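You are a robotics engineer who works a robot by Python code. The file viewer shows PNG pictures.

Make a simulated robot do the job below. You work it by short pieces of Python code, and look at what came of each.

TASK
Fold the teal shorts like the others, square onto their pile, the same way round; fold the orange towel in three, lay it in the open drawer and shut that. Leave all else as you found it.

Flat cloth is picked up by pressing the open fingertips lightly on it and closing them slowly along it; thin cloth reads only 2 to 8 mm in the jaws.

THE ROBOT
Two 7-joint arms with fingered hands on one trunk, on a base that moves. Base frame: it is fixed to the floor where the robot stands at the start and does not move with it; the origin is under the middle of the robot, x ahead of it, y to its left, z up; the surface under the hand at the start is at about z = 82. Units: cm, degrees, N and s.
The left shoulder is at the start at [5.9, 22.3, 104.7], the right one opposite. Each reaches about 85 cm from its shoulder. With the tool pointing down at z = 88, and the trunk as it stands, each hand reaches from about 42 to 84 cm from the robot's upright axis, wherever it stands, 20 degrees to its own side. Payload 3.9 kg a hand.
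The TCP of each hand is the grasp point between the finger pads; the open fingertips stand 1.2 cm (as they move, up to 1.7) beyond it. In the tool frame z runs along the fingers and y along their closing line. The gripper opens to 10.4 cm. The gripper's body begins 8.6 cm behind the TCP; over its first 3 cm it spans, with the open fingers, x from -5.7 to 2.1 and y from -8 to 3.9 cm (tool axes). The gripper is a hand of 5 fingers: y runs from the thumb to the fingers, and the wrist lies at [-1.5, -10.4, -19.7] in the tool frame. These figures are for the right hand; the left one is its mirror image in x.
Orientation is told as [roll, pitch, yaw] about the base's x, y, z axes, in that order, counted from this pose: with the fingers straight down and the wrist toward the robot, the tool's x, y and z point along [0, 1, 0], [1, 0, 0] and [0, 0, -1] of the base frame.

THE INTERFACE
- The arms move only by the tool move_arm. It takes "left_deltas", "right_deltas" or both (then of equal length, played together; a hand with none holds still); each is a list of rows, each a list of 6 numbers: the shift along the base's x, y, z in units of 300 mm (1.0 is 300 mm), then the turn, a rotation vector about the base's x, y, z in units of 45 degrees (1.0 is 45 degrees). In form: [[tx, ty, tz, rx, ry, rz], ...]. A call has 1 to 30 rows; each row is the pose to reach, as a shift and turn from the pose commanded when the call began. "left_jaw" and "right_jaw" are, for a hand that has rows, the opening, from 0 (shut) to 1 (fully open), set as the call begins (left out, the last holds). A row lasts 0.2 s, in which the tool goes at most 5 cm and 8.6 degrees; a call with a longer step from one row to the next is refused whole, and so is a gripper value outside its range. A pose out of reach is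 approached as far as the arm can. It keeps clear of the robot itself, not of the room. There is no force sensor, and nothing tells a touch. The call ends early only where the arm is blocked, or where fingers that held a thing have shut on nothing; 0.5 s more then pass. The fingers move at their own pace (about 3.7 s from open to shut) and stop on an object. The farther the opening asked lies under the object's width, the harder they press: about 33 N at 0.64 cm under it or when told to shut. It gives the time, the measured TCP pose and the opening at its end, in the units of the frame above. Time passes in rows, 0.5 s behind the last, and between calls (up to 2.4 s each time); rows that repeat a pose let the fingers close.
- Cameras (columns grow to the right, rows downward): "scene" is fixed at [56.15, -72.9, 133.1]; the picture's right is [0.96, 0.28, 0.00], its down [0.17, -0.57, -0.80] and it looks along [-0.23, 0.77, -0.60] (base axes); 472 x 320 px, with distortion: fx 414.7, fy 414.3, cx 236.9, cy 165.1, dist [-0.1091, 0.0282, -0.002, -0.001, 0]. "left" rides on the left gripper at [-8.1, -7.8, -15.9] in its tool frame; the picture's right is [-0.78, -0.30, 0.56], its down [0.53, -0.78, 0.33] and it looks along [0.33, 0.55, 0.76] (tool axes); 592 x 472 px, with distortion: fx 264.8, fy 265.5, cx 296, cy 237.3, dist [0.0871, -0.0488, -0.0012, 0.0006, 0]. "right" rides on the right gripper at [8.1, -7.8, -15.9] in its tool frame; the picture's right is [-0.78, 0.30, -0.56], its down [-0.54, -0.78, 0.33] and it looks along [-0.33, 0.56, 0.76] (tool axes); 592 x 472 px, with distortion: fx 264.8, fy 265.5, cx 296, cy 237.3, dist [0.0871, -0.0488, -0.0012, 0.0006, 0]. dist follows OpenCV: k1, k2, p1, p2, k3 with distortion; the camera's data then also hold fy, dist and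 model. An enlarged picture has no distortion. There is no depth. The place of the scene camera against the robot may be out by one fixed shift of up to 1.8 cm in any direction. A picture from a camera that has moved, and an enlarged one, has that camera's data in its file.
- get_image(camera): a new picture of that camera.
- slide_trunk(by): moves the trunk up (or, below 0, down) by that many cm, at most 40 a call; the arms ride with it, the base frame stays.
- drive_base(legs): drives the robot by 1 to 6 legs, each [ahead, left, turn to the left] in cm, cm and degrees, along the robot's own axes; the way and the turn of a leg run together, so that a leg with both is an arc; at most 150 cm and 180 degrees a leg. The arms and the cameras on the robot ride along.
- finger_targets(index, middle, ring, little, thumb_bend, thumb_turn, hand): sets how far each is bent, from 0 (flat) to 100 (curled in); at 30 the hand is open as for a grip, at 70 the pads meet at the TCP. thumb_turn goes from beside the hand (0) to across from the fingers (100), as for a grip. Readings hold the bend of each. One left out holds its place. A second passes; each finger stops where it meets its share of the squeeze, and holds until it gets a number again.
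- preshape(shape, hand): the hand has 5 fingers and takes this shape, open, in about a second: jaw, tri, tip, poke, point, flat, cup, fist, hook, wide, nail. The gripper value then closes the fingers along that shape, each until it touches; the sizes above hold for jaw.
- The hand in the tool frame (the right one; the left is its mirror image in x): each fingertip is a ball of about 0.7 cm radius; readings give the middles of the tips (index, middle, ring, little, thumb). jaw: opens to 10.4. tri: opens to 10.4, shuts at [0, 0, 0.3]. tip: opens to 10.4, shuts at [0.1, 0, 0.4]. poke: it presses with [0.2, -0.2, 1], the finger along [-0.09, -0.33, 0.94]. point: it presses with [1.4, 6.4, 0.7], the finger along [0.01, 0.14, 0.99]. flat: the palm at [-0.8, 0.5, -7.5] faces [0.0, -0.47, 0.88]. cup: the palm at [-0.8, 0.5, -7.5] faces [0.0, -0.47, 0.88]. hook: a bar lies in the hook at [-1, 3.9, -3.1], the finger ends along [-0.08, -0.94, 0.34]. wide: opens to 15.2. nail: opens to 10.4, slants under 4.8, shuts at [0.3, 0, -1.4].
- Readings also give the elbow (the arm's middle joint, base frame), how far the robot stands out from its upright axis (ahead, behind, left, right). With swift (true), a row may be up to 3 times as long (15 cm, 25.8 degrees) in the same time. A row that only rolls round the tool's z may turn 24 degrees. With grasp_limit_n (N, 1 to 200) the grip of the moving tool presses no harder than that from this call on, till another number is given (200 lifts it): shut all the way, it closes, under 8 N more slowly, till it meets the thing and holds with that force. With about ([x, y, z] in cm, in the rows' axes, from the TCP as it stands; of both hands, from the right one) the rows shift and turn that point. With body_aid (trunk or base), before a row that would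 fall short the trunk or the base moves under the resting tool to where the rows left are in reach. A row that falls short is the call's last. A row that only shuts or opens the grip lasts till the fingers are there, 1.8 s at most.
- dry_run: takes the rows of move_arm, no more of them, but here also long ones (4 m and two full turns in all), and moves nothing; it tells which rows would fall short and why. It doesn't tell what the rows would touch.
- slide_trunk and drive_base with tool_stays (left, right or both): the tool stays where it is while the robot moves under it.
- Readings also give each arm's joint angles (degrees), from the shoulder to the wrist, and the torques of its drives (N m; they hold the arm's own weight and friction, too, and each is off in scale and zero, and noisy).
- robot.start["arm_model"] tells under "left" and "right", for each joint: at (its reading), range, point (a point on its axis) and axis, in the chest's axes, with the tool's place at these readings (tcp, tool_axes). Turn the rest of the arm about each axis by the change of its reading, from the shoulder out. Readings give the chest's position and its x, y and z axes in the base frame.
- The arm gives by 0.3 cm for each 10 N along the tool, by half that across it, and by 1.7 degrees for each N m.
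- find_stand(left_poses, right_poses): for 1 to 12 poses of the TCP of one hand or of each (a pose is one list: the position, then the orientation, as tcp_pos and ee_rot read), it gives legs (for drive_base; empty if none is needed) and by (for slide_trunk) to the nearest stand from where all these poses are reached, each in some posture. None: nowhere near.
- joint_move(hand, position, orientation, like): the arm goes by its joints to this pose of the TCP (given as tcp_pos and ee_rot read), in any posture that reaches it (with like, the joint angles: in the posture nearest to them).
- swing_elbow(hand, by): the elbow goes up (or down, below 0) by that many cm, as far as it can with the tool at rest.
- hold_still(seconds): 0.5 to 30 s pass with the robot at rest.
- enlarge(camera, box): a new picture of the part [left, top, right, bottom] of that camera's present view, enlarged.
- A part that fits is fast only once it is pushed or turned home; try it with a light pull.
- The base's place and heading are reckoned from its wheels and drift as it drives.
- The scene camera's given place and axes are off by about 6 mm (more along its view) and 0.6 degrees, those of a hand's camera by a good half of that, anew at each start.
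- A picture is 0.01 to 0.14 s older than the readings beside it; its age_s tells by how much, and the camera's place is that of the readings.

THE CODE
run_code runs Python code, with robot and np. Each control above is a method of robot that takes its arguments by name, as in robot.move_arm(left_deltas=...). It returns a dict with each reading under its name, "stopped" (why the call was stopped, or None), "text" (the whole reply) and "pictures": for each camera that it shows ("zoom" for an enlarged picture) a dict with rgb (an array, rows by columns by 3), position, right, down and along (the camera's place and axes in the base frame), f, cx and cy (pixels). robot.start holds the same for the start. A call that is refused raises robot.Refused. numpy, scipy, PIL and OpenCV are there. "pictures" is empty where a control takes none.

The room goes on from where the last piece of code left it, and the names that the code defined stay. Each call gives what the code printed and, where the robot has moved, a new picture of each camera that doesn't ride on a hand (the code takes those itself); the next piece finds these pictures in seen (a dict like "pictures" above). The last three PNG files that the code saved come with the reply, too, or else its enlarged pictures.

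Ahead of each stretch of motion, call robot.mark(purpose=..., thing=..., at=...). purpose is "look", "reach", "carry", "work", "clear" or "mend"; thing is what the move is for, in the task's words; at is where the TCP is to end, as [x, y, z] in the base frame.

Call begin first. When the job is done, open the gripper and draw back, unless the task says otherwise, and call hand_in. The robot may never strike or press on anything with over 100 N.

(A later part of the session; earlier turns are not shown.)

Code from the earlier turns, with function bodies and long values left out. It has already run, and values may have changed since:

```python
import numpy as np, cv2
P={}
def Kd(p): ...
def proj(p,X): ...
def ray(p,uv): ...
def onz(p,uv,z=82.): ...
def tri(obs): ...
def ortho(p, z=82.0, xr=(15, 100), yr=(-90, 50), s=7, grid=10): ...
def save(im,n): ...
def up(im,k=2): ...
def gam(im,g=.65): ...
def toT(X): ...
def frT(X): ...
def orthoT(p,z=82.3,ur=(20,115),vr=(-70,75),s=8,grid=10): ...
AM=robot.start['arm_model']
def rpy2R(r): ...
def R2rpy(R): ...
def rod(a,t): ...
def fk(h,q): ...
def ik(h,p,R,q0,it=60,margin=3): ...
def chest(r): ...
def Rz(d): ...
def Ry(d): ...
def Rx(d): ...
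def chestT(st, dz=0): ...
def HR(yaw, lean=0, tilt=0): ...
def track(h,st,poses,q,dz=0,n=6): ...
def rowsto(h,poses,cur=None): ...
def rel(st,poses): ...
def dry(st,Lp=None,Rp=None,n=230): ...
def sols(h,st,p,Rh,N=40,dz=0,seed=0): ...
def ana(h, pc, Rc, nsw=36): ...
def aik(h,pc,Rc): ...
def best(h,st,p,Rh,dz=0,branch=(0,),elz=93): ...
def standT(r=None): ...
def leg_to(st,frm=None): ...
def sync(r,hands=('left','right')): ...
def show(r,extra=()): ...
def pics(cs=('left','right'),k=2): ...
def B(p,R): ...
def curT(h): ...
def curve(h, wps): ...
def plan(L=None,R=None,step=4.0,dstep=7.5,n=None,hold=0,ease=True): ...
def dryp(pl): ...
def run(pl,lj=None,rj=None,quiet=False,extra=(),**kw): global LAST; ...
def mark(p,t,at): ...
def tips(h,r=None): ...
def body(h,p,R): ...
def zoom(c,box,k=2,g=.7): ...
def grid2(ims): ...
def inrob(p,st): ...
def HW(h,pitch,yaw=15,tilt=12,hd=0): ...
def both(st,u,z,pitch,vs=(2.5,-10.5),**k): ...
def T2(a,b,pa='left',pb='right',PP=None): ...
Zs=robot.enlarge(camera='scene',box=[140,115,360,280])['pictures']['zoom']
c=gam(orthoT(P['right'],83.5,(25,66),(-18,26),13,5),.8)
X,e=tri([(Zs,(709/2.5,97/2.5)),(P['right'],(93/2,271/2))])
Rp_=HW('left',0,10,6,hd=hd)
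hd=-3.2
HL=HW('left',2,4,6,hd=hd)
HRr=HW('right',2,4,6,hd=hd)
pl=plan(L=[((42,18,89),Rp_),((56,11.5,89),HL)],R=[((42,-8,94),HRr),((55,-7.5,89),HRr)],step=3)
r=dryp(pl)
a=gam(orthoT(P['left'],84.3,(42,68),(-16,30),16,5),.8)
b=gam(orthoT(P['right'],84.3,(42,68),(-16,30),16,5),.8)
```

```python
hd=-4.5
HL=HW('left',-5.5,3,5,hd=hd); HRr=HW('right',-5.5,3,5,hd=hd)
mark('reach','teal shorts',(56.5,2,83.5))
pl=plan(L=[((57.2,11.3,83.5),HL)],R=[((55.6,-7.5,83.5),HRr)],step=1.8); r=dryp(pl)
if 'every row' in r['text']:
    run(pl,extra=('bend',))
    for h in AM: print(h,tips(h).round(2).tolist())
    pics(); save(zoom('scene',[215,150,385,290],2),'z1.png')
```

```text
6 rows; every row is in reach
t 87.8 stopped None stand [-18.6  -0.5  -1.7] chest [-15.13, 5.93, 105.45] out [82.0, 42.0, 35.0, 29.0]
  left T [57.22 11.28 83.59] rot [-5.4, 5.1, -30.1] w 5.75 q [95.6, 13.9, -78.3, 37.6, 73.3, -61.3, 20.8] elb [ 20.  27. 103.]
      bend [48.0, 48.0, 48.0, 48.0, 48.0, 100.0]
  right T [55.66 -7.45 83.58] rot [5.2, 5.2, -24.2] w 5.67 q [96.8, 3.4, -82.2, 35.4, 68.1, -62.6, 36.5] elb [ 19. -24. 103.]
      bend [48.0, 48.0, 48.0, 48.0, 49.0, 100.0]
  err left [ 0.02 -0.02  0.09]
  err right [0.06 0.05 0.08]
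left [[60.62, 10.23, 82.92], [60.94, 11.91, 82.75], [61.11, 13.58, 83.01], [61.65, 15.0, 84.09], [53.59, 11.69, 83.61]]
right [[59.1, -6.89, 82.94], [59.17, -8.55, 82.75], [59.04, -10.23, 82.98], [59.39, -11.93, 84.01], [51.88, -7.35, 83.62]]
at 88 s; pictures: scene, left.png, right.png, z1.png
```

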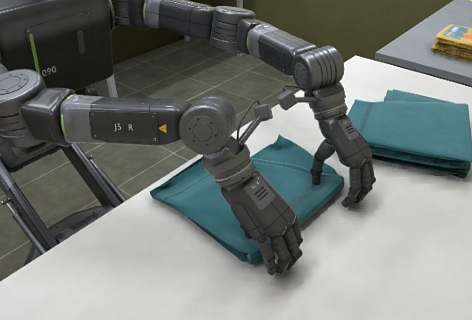

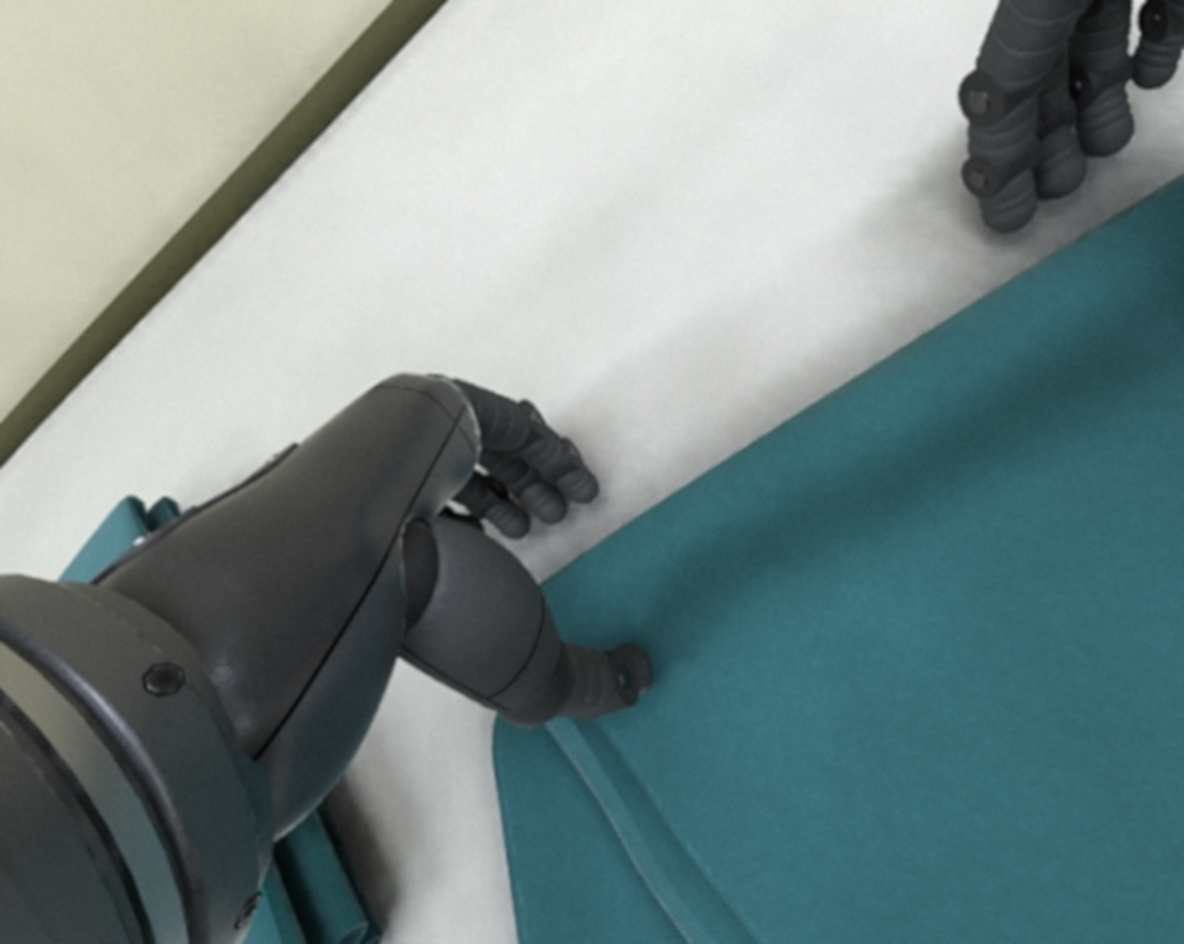

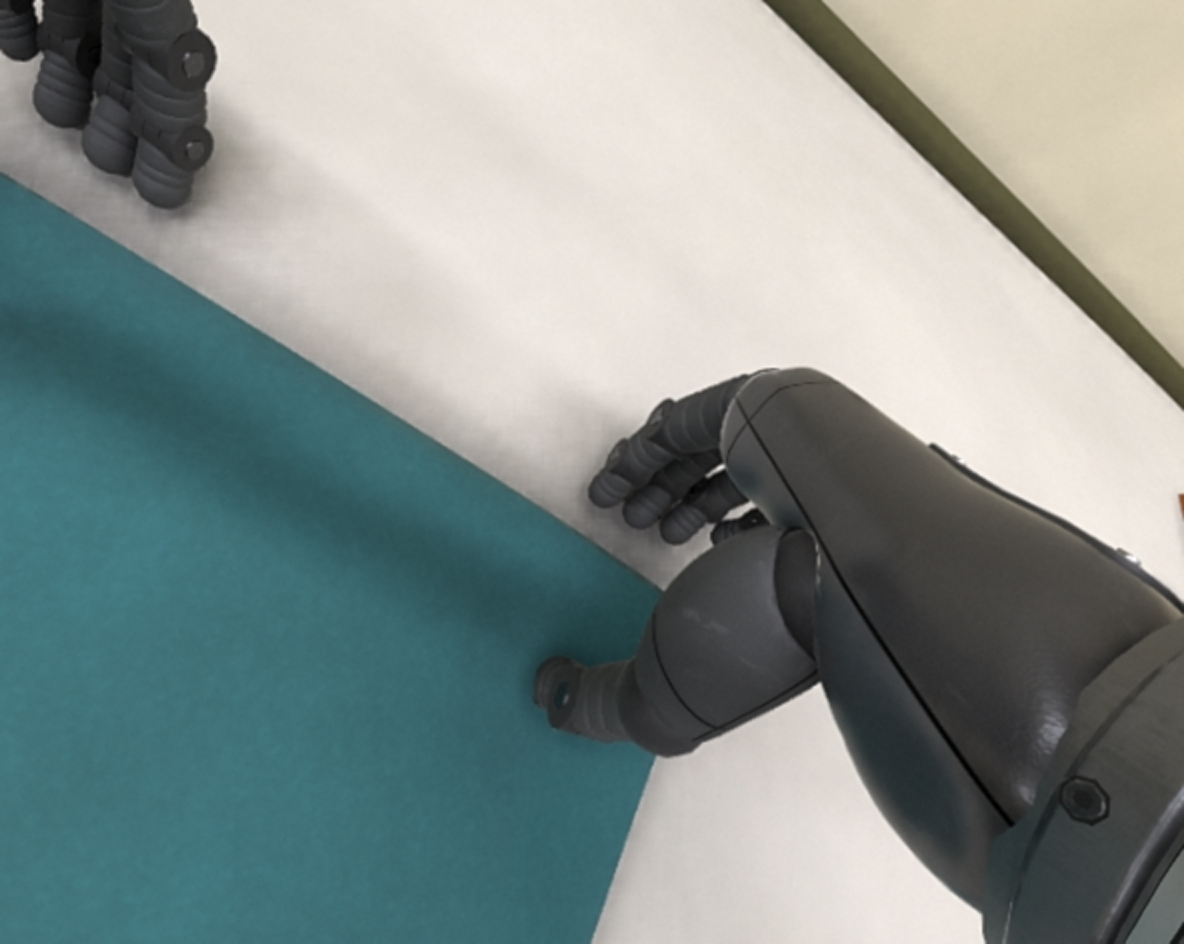

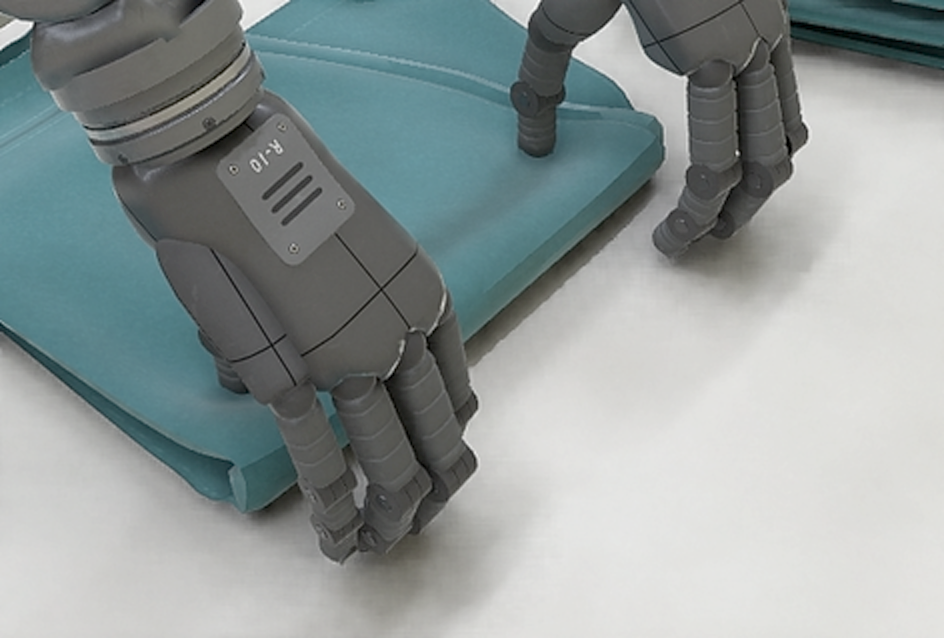

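```python
mark('work','teal shorts',(54.5,2,83.3))
pl=plan(L=[((55.4,11.45,83.25),HL)],R=[((53.8,-7.35,83.25),HRr)],n=8,hold=3,ease=False)
run(pl,lj=0,rj=0,extra=('bend','fingertips'))
pics(); save(zoom('scene',[215,150,385,290],2),'z1.png')
```

```text
t 90.6 stopped None stand [-18.6  -0.5  -1.7] chest [-15.27, 5.96, 105.45] out [79.0, 42.0, 38.0, 32.0]
  left T [55.44 11.39 83.73] rot [-5.3, 5.3, -30.2] w 0.26 q [95.0, 18.3, -78.9, 47.2, 71.5, -62.8, 26.3] elb [ 20.  29. 103.]
      bend [68.0, 70.0, 71.0, 72.0, 62.0, 100.0]
      fingertips [[-0.61, 0.53, 0.49], [1.12, 0.35, 0.51], [2.79, 0.02, 0.05], [4.19, 0.21, -1.24], [-0.11, -1.91, 0.37]]
  right T [53.84 -7.25 83.65] rot [5.4, 5.1, -24.2] w 0.13 q [97.4, 8.0, -85.6, 45.8, 68.5, -63.4, 43.2] elb [ 19. -26. 104.]
      bend [70.0, 71.0, 71.0, 72.0, 63.0, 100.0]
      fingertips [[0.75, 0.35, 0.43], [-1.27, 0.34, 0.32], [-2.75, 0.08, 0.1], [-4.36, 0.26, -1.18], [0.15, -1.58, 0.32]]
  err left [ 0.04 -0.06  0.48]
  err right [0.04 0.1  0.4 ]
at 91 s; pictures: scene, left.png, right.png, z1.png
```

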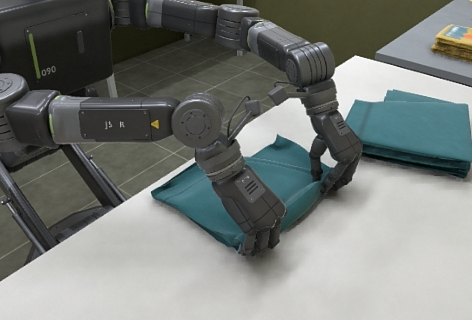

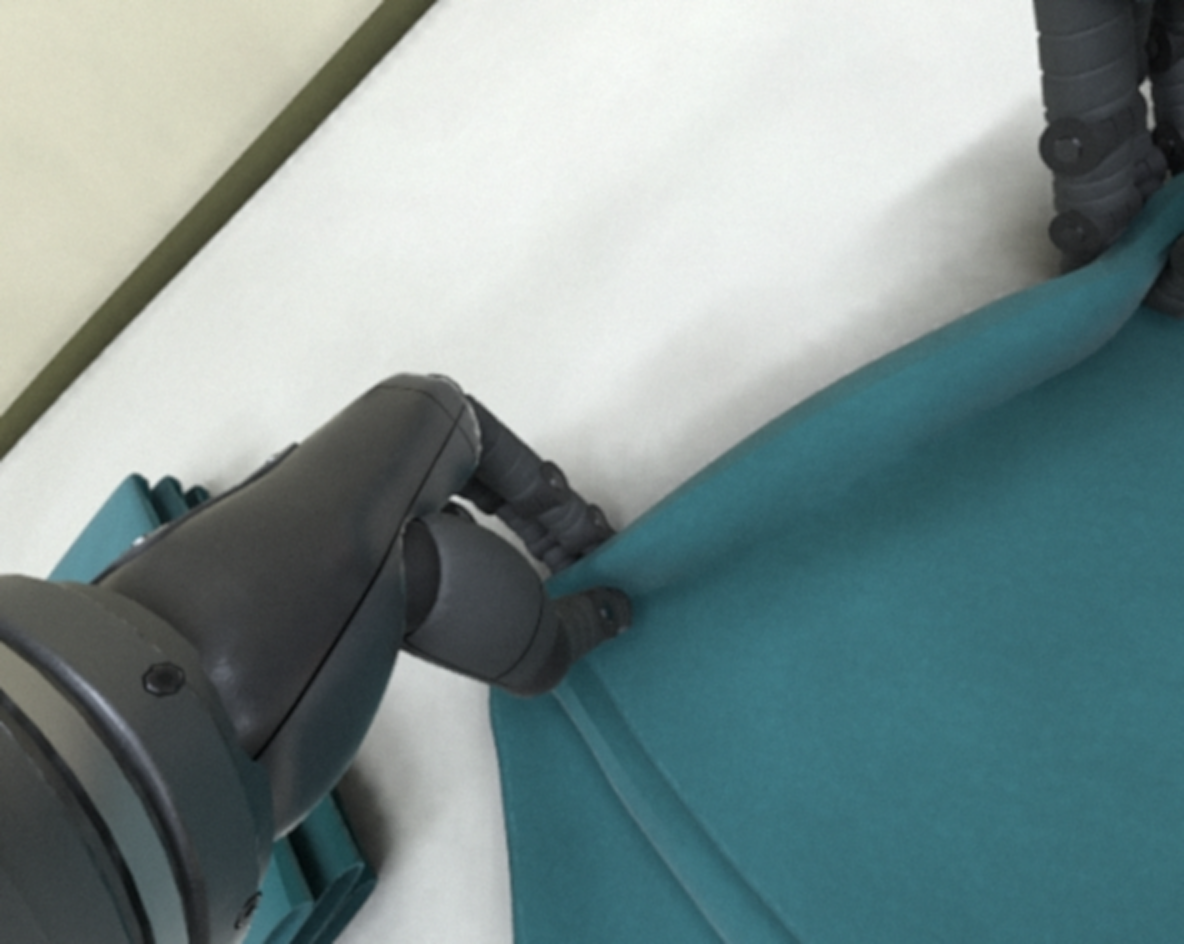

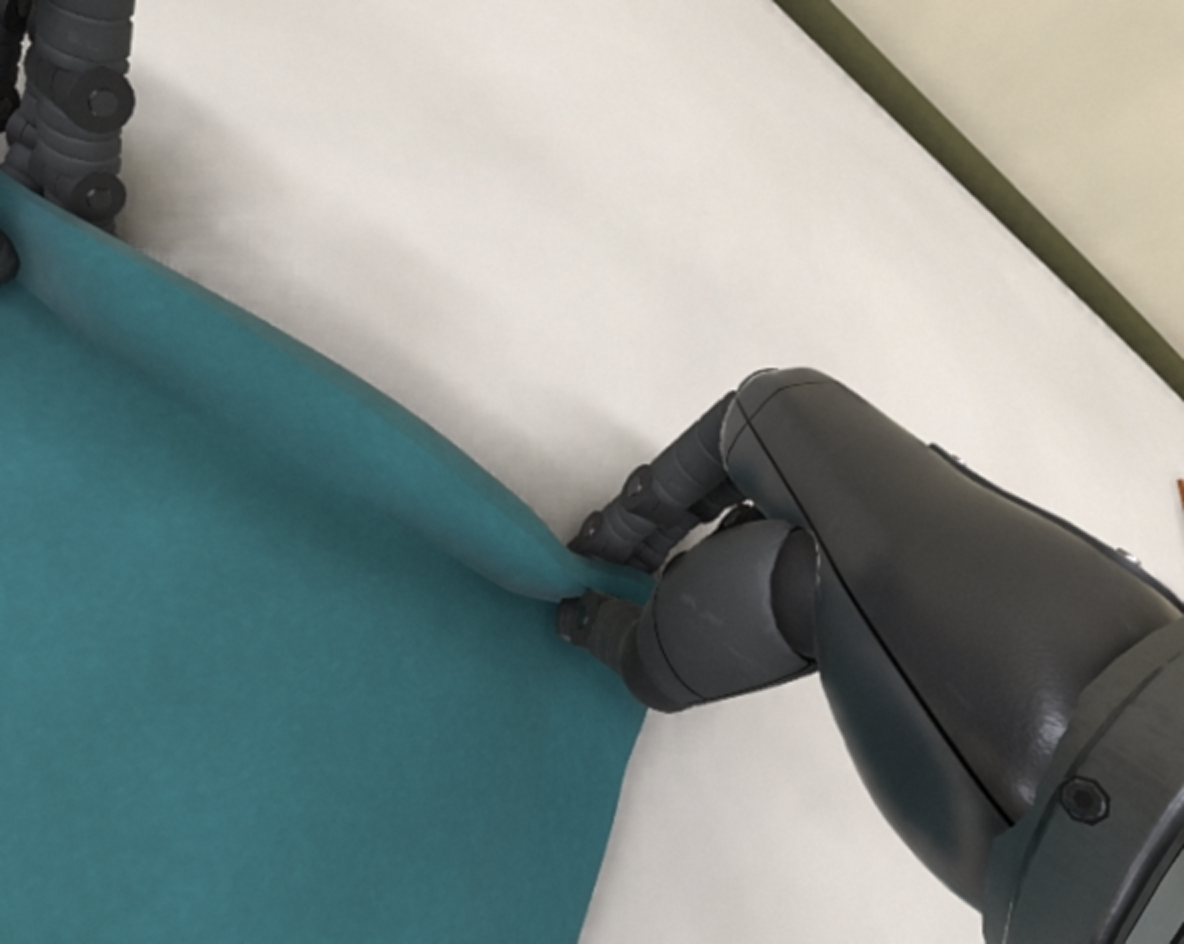

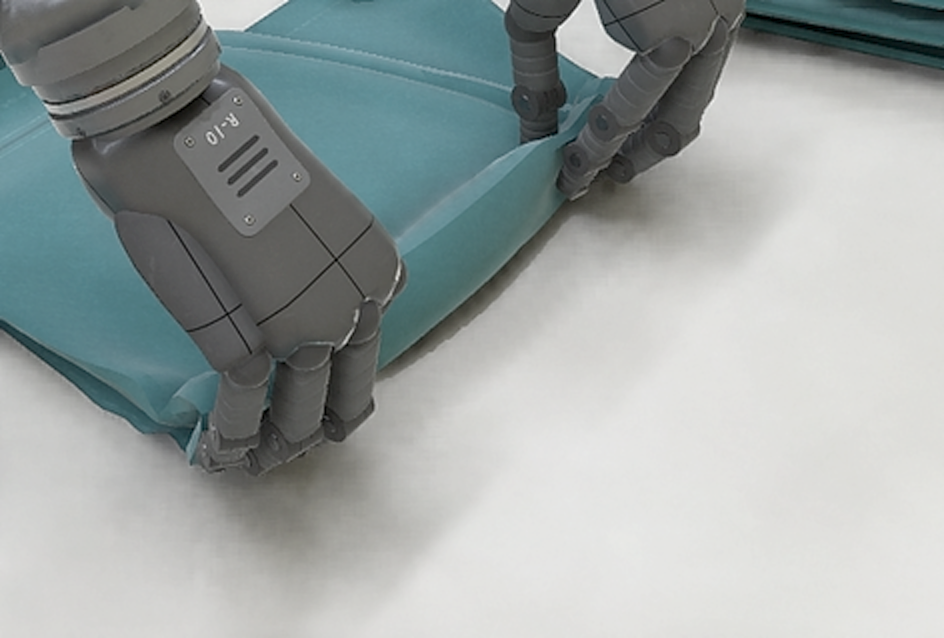

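```python
PK_hd=-4.2; mid0=np.array([54.6,2.05,0]); offL=Rz(-PK_hd)@(np.array([55.4,11.45,0])-mid0); offR=-offL
def pair(u,v,z,hdg,pitch):
    m=np.array([u,v,z]); d=hdg-PK_hd
    return (m+Rz(hdg)@offL,HW('left',pitch,3,5,hd=-4.5+d)),(m+Rz(hdg)@offR,HW('right',pitch,3,5,hd=-4.5+d))
def pplan(ws,**k):
    ps=[pair(*w) for w in ws]; return plan(L=[p[0] for p in ps],R=[p[1] for p in ps],**k)
mark('carry','teal shorts',(69.8,45.1,88.5))
pl=pplan([(52.5,2.2,88,-4.2,-3),(42,2.5,102,-3.5,6),(35,1,110,-2,12),(28,-1.5,110.5,-1.7,14)],step=2.5); r=dryp(pl)
if 'every row' in r['text']: run(pl,extra=('bend',))
pics()
```

```text
19 rows; every row is in reach
t 95.5 stopped None stand [-18.6  -0.5  -1.7] chest [-15.32, 5.94, 105.51] out [50.0, 42.0, 49.0, 48.0]
  left T [ 28.44   7.91 110.52] rot [-4.2, -14.2, -27.9] w 0.0 q [123.5, 39.8, -70.3, 119.8, 73.9, -95.5, 75.3] elb [ 13.  40. 116.]
      bend [67.0, 70.0, 71.0, 72.0, 63.0, 100.0]
  right T [ 27.61 -10.97 110.47] rot [4.3, -14.2, -21.8] w 0.0 q [124.9, 38.7, -71.9, 119.8, 74.2, -95.3, 77.3] elb [ 10. -43. 117.]
      bend [69.0, 71.0, 71.0, 72.0, 65.0, 100.0]
  err left [ 0.05 -0.02  0.02]
  err right [ 0.   -0.05 -0.03]
at 97 s; pictures: scene, left.png, right.png
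```

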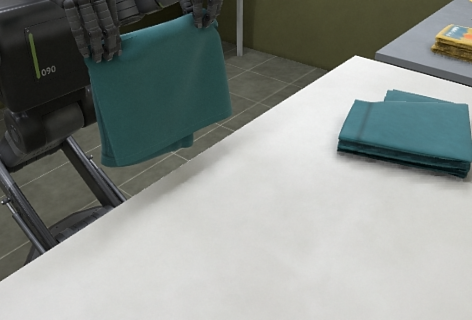

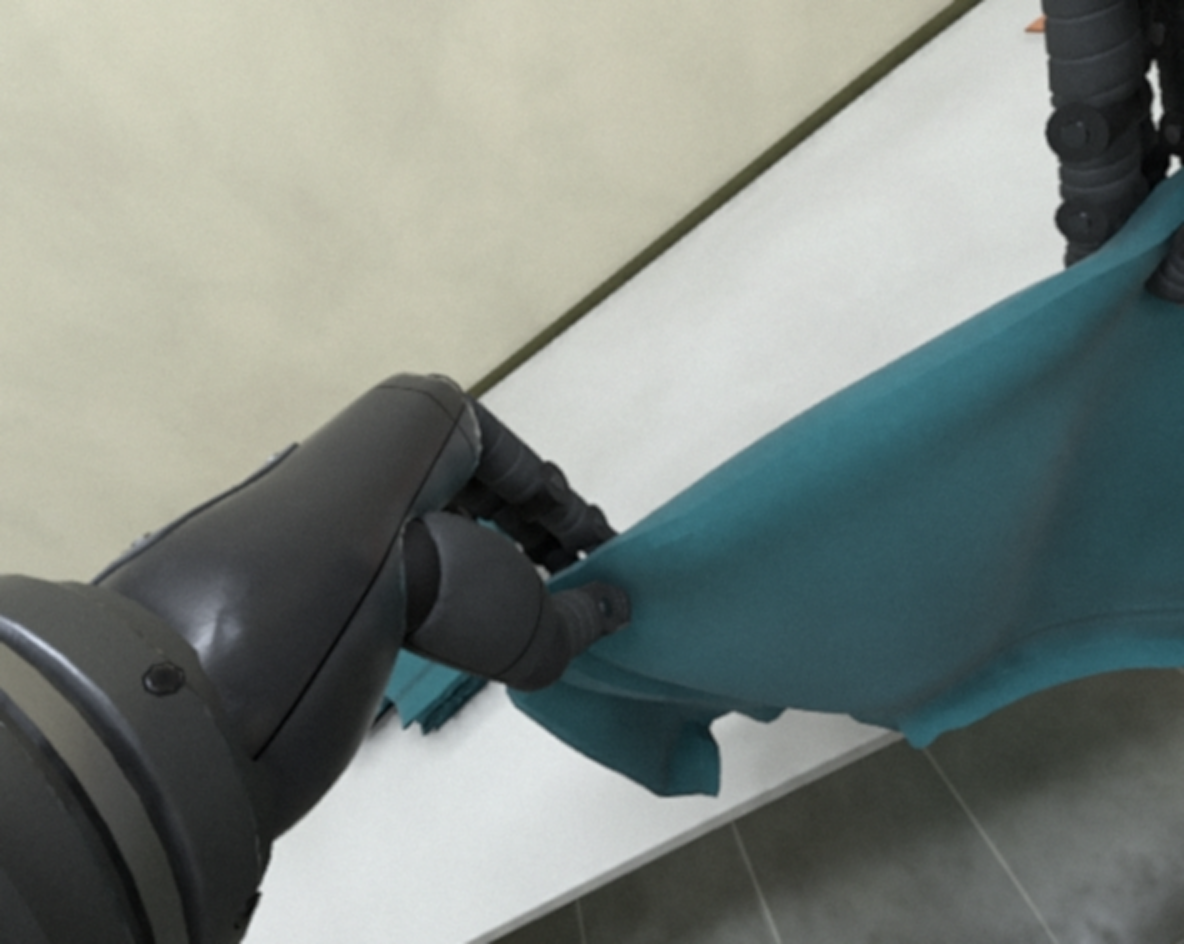

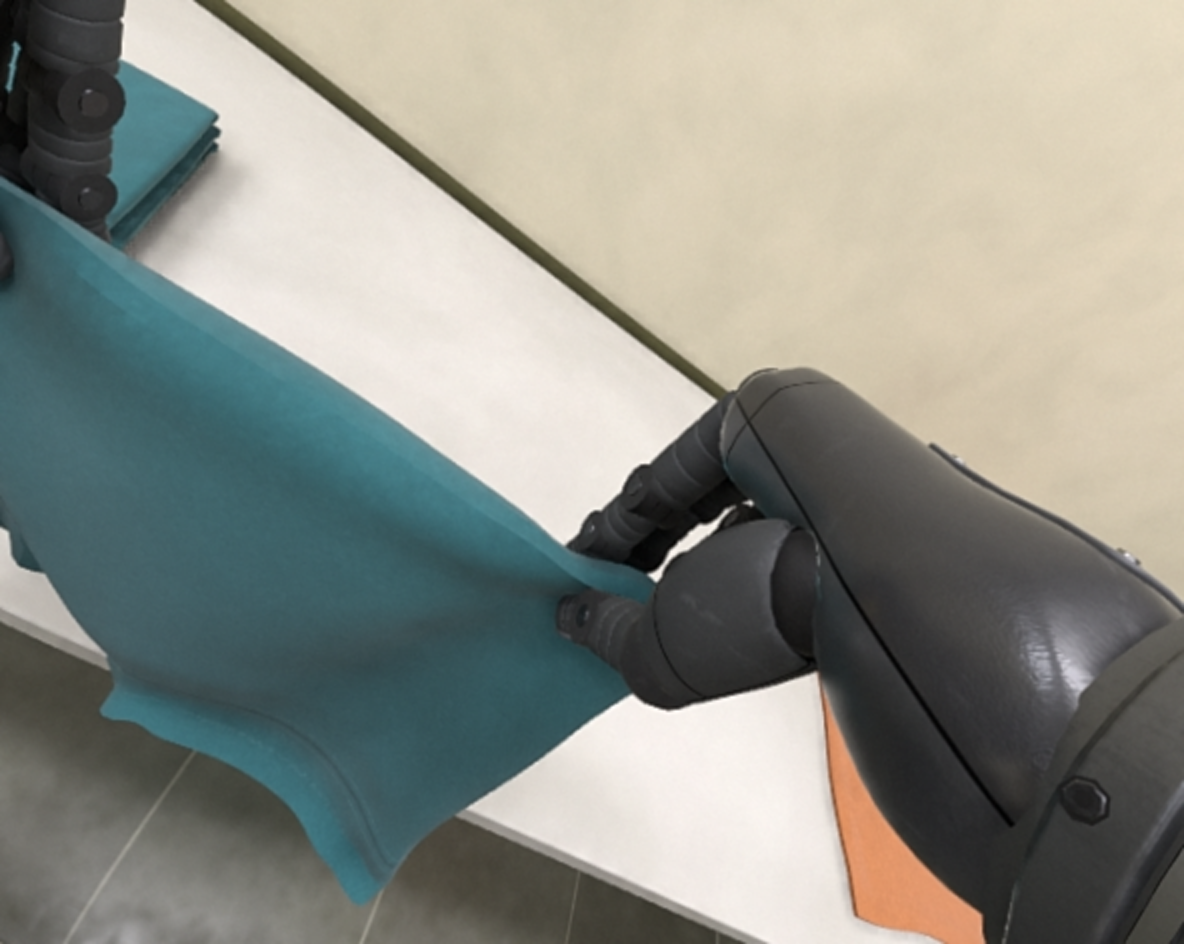

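```python
PO=np.array([50.6,25.5,0]); PH=16.3
def pile(a,b,z=0): return PO+Rz(PH)@np.array([a,b,z])
def inpile(X): return (np.array(X)-PO)@Rz(PH)
st=pile(-49,12.9); print(st)
LAST=robot.drive_base(legs=[leg_to((st[0],st[1],PH))]); sync(LAST); show(LAST)
LAST=robot.hold_still(seconds=1)
pics(); save(zoom('scene',[230,0,472,200],2.5),'z1.png')
print('mid',inpile((toT(LAST['left_tcp_pos'])+toT(LAST['right_tcp_pos']))/2))
```

```text
[-0.05105985 24.12881953  0.        ]
t 102.6 stopped None stand [-0.2 24.1 16.6] chest [11.36, 21.98, 105.51] out [50.0, 42.0, 49.0, 48.0]
  left T [ 41.85  46.91 110.44] rot [-4.2, -14.1, -9.3] w 0.0 q [123.4, 39.8, -70.3, 119.8, 74.0, -95.5, 75.3] elb [ 16.  73. 116.]
  right T [ 47.09  28.79 110.39] rot [4.2, -14.1, -3.1] w 0.0 q [124.9, 38.6, -71.9, 119.8, 74.2, -95.3, 77.3] elb [ 40.  -7. 117.]
mid [ -2.49842457  13.51787221 110.455     ]
at 107 s; pictures: scene, left.png, right.png, z1.png
```

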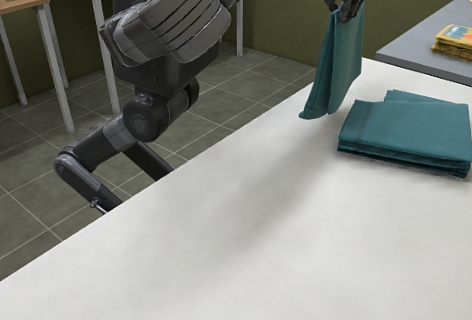

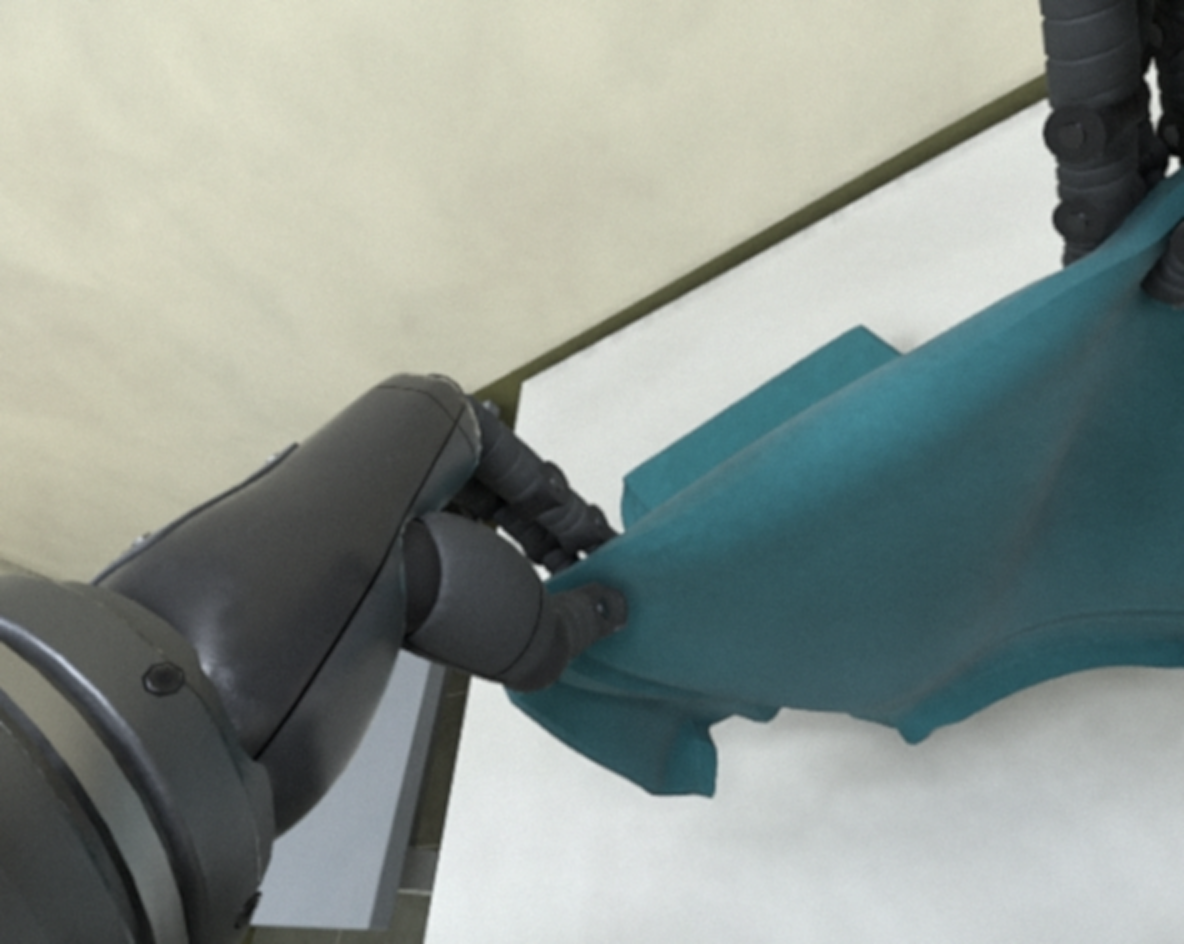

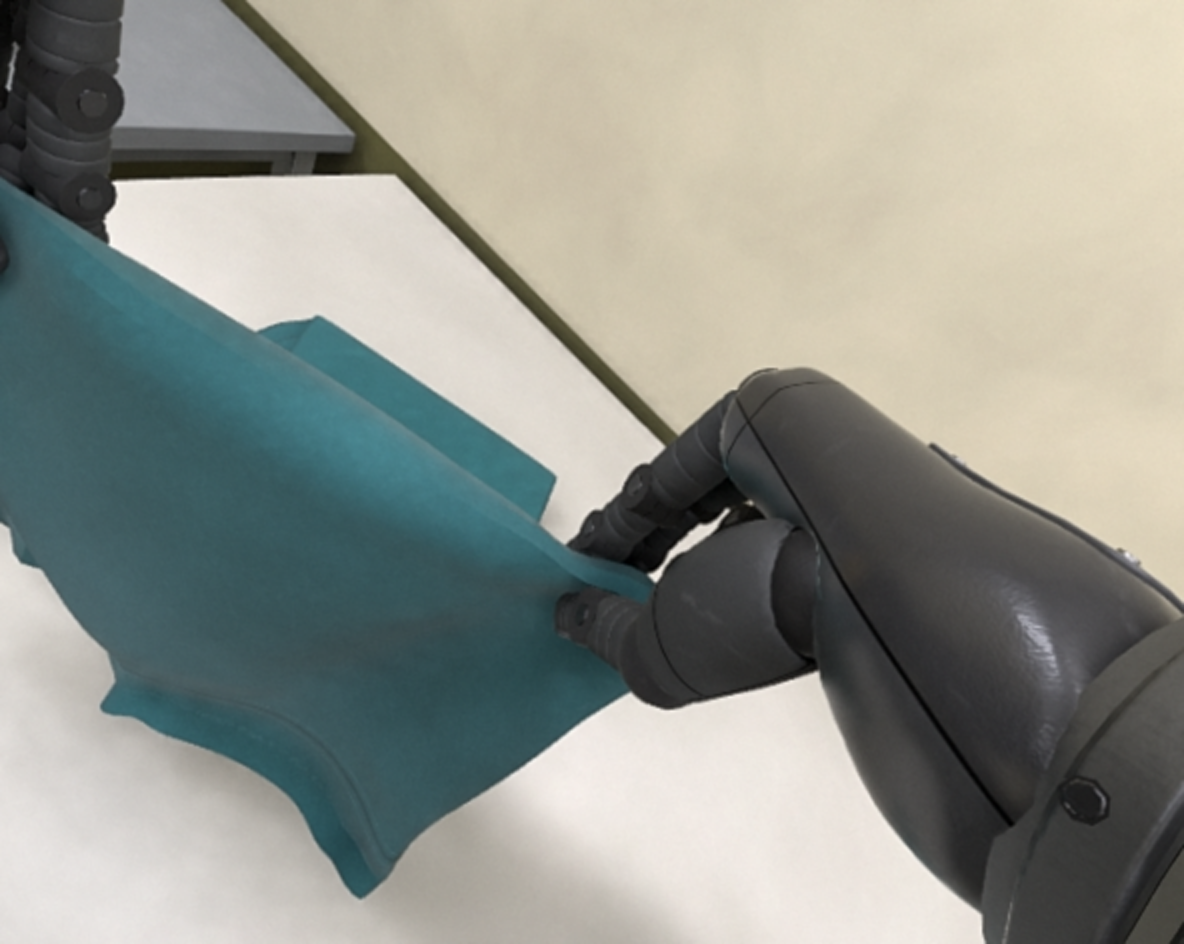

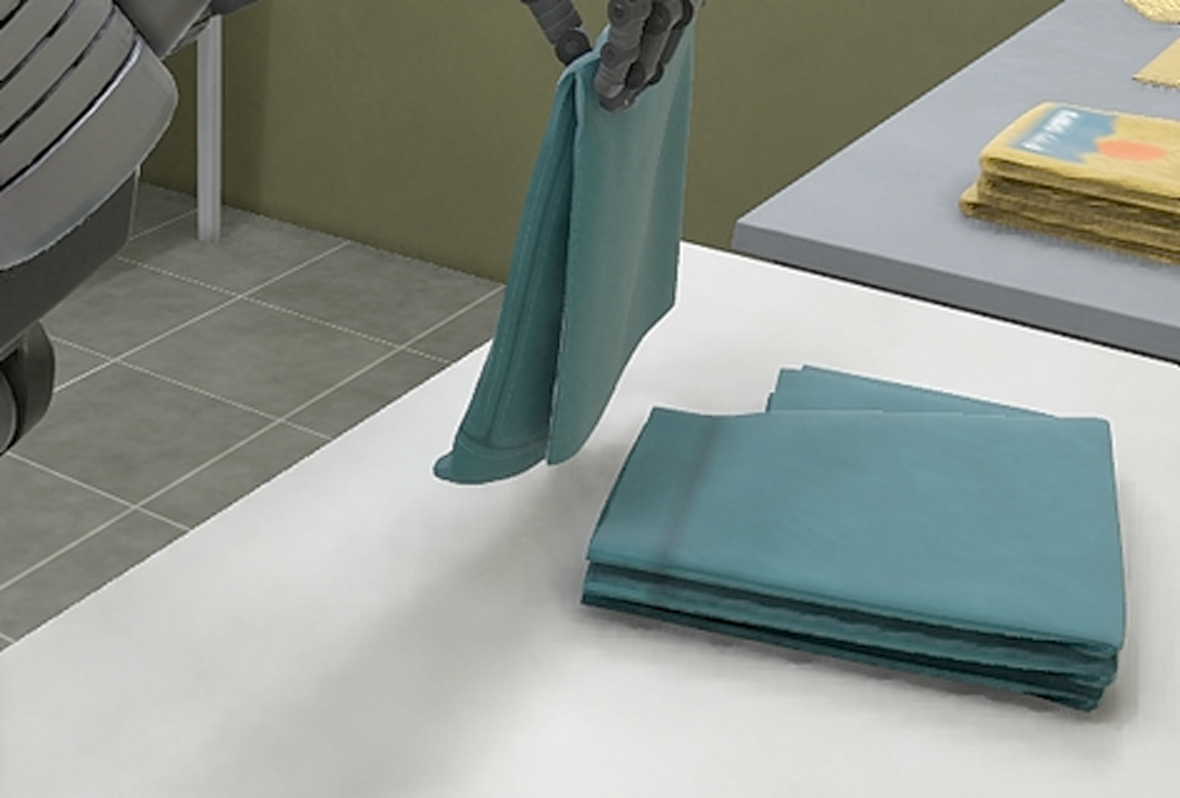

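```python
P13=dict(P)
for k,(a,b) in {'farR':((862,325),(556,477)),'farL':((624,479),(318,316))}.items():
    X,e=T2(a,b); print(k,X,inpile(X).round(1),e)
    for z in (86.5,87):
        print('   ',z,inpile(toT(onz(P['left'],[np.array(a)/2-.25],z)[0])).round(1),inpile(toT(onz(P['right'],[np.array(b)/2-.25],z)[0])).round(1))
print('scene',[inpile(x).round(1).tolist() for x in ([75.6,33.3,0],[68.6,58.4,0],[45.8,42,0],[49.8,53.5,0])])
def pl_p(ws,**k): return pplan([(*pile(a,b)[:2],z,h,p) for a,b,z,h,p in ws],**k)
pl=pl_p([(1,13.3,106.5,PH,12),(9,13.3,100,PH,6),(17,13.3,94,PH,0),(24,13.3,89.3,PH,-8)],step=2); dryp(pl)
```

```text
farR [83.0, 33.3, 80.9] [33.3 -1.6 80.9] [0.06, 0.06]
    86.5 [27.   0.7 86.5] [27.2 -0.1 86.5]
    87 [26.5  0.9 87. ] [26.6  0.  87. ]
farL [72.6, 61.9, 83.1] [31.3 28.8 83.1] [0.06, 0.06]
    86.5 [27.4 27.7 86.5] [27.6 27.3 86.5]
    87 [26.9 27.6 87. ] [27. 27. 87.]
scene [[26.2, 0.5, 0.0], [26.5, 26.5, 0.0], [0.0, 17.2, 0.0], [7.1, 27.1, 0.0]]
20 rows; every row is in reach
at 108 s; pictures: scene
```

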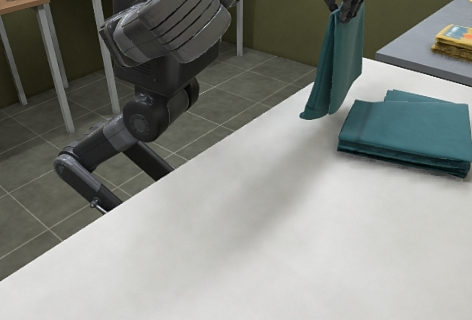

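```python
mark('carry','teal shorts',pile(24.4,13.6,89))
pl=pl_p([(1.5,13.6,106.5,PH,12),(8,13.6,101,PH,7),(14,13.6,97,PH,2)],step=1.8)
run(pl)
pics(); save(zoom('scene',[280,20,472,200],2.5),'z1.png')
```

```text
t 111.0 stopped None stand [-0.2 24.1 16.6] chest [11.43, 21.92, 105.55] out [67.0, 42.0, 45.0, 44.0]
  left T [57.65 51.48 97.03] rot [-4.9, -2.5, -9.9] w 0.0 q [106.3, 31.0, -79.3, 88.1, 65.9, -77.0, 55.6] elb [ 22.  70. 109.]
  right T [62.71 33.37 97.01] rot [5.1, -2.2, -3.6] w 0.0 q [107.7, 30.4, -81.2, 88.6, 66.3, -77.3, 58.8] elb [ 44.  -2. 109.]
  err left [-0.03 -0.08  0.03]
  err right [-0.05 -0.02  0.01]
at 111 s; pictures: scene, left.png, right.png, z1.png
```

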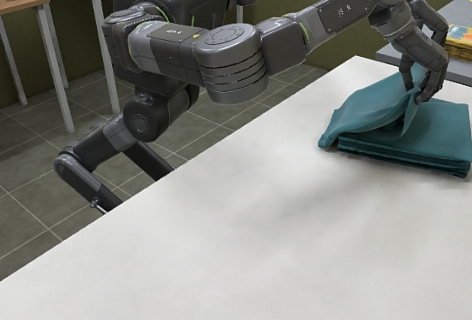

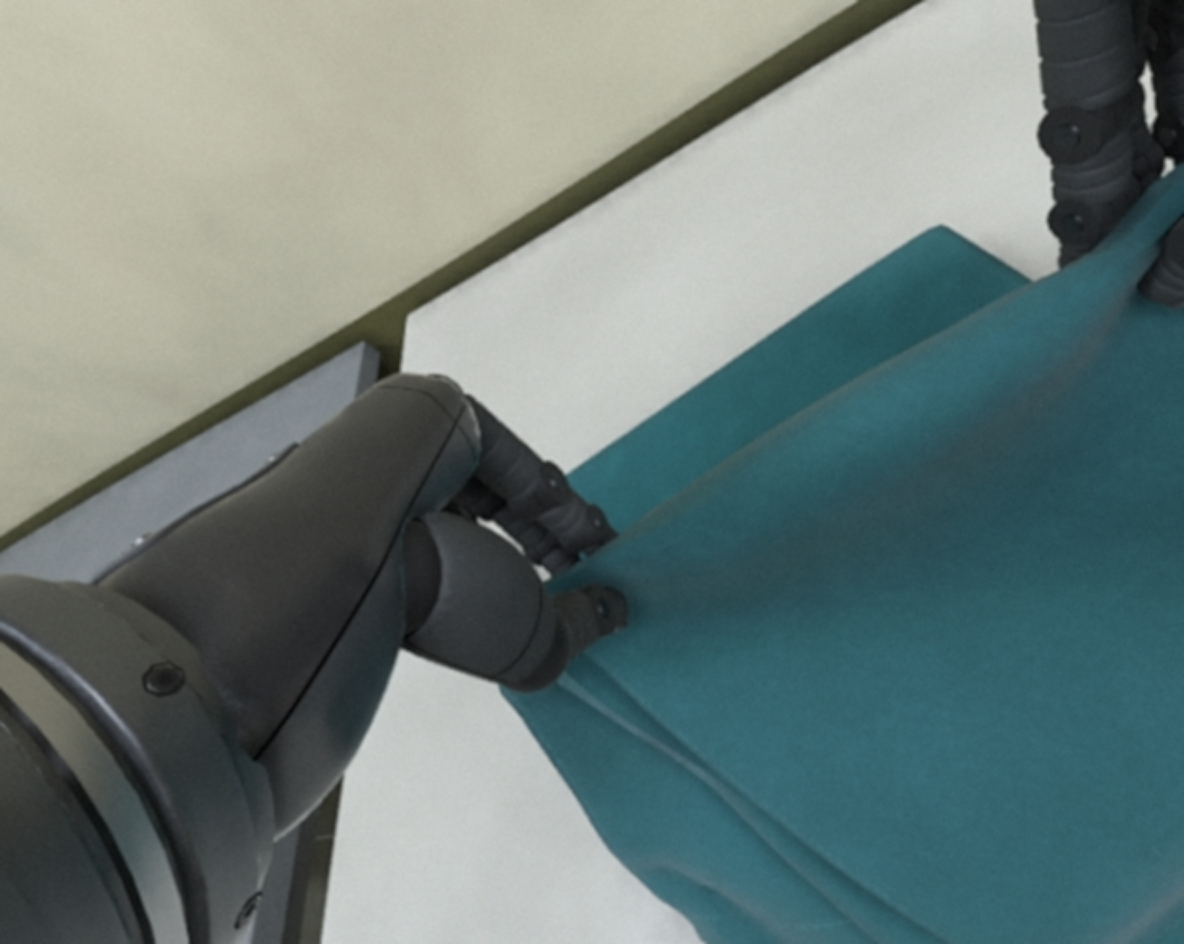

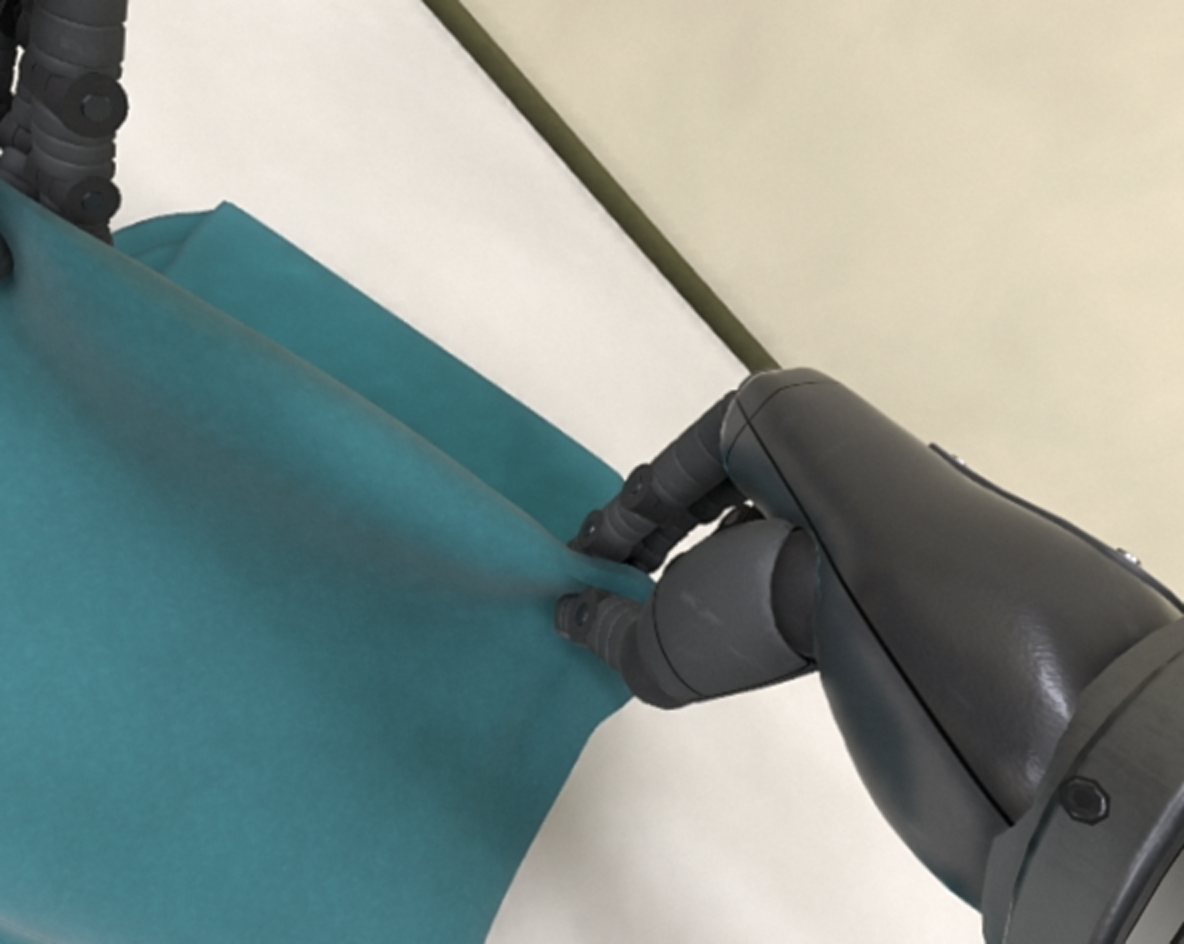

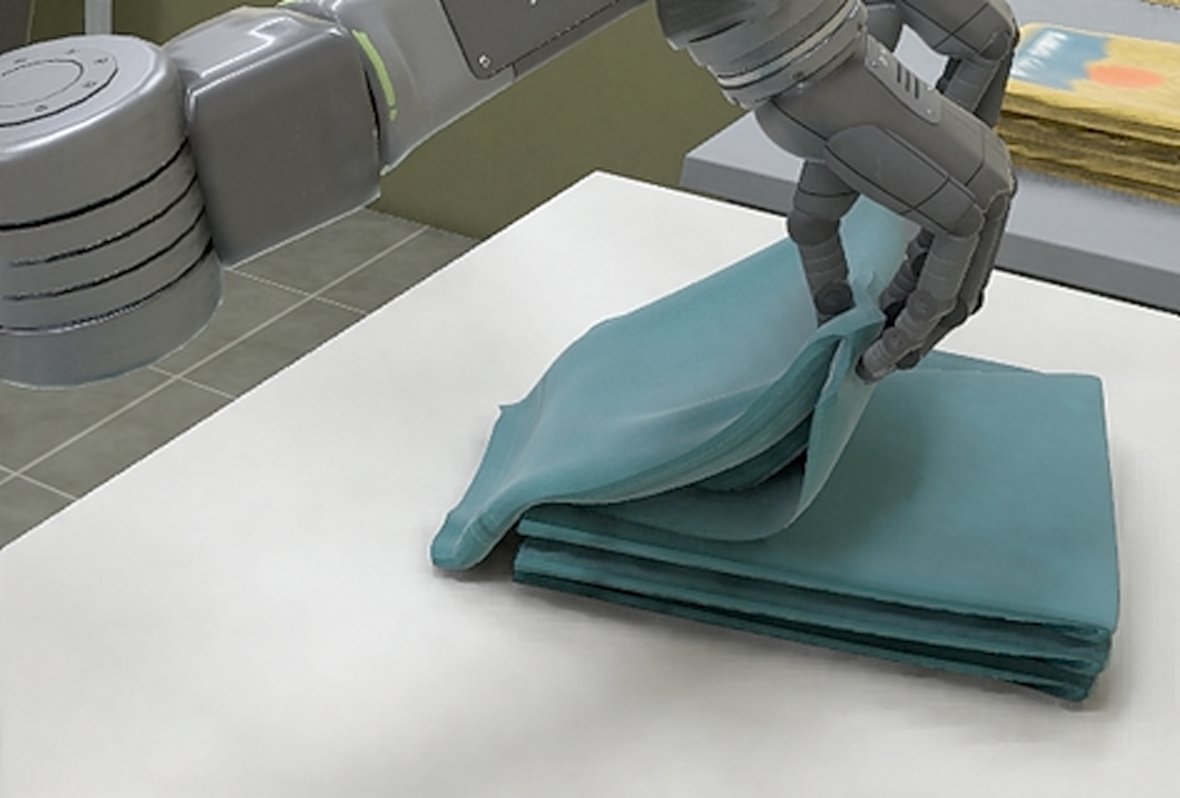

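```python
pl=pl_p([(19.5,13.6,92.8,PH,-3),(24.2,13.6,88.7,PH,-8)],step=1.6); r=dryp(pl)
run(pl)
pics(); save(zoom('scene',[310,50,472,200],2.5),'z1.png')
```

```text
11 rows; every row is in reach
t 113.7 stopped None stand [-0.2 24.1 16.6] chest [11.35, 21.92, 105.59] out [79.0, 42.0, 34.0, 34.0]
  left T [67.4  54.33 88.89] rot [-5.5, 7.7, -9.8] w 0.0 q [100.8, 10.5, -79.4, 40.0, 73.7, -69.2, 28.4] elb [ 29.  60. 106.]
  right T [72.46 36.21 88.84] rot [5.6, 7.8, -3.7] w 0.0 q [101.2, 11.1, -81.1, 42.3, 73.8, -69.3, 32.2] elb [ 44.  10. 106.]
  err left [-0.06 -0.1   0.19]
  err right [-0.09 -0.05  0.14]
at 114 s; pictures: scene, left.png, right.png, z1.png
```

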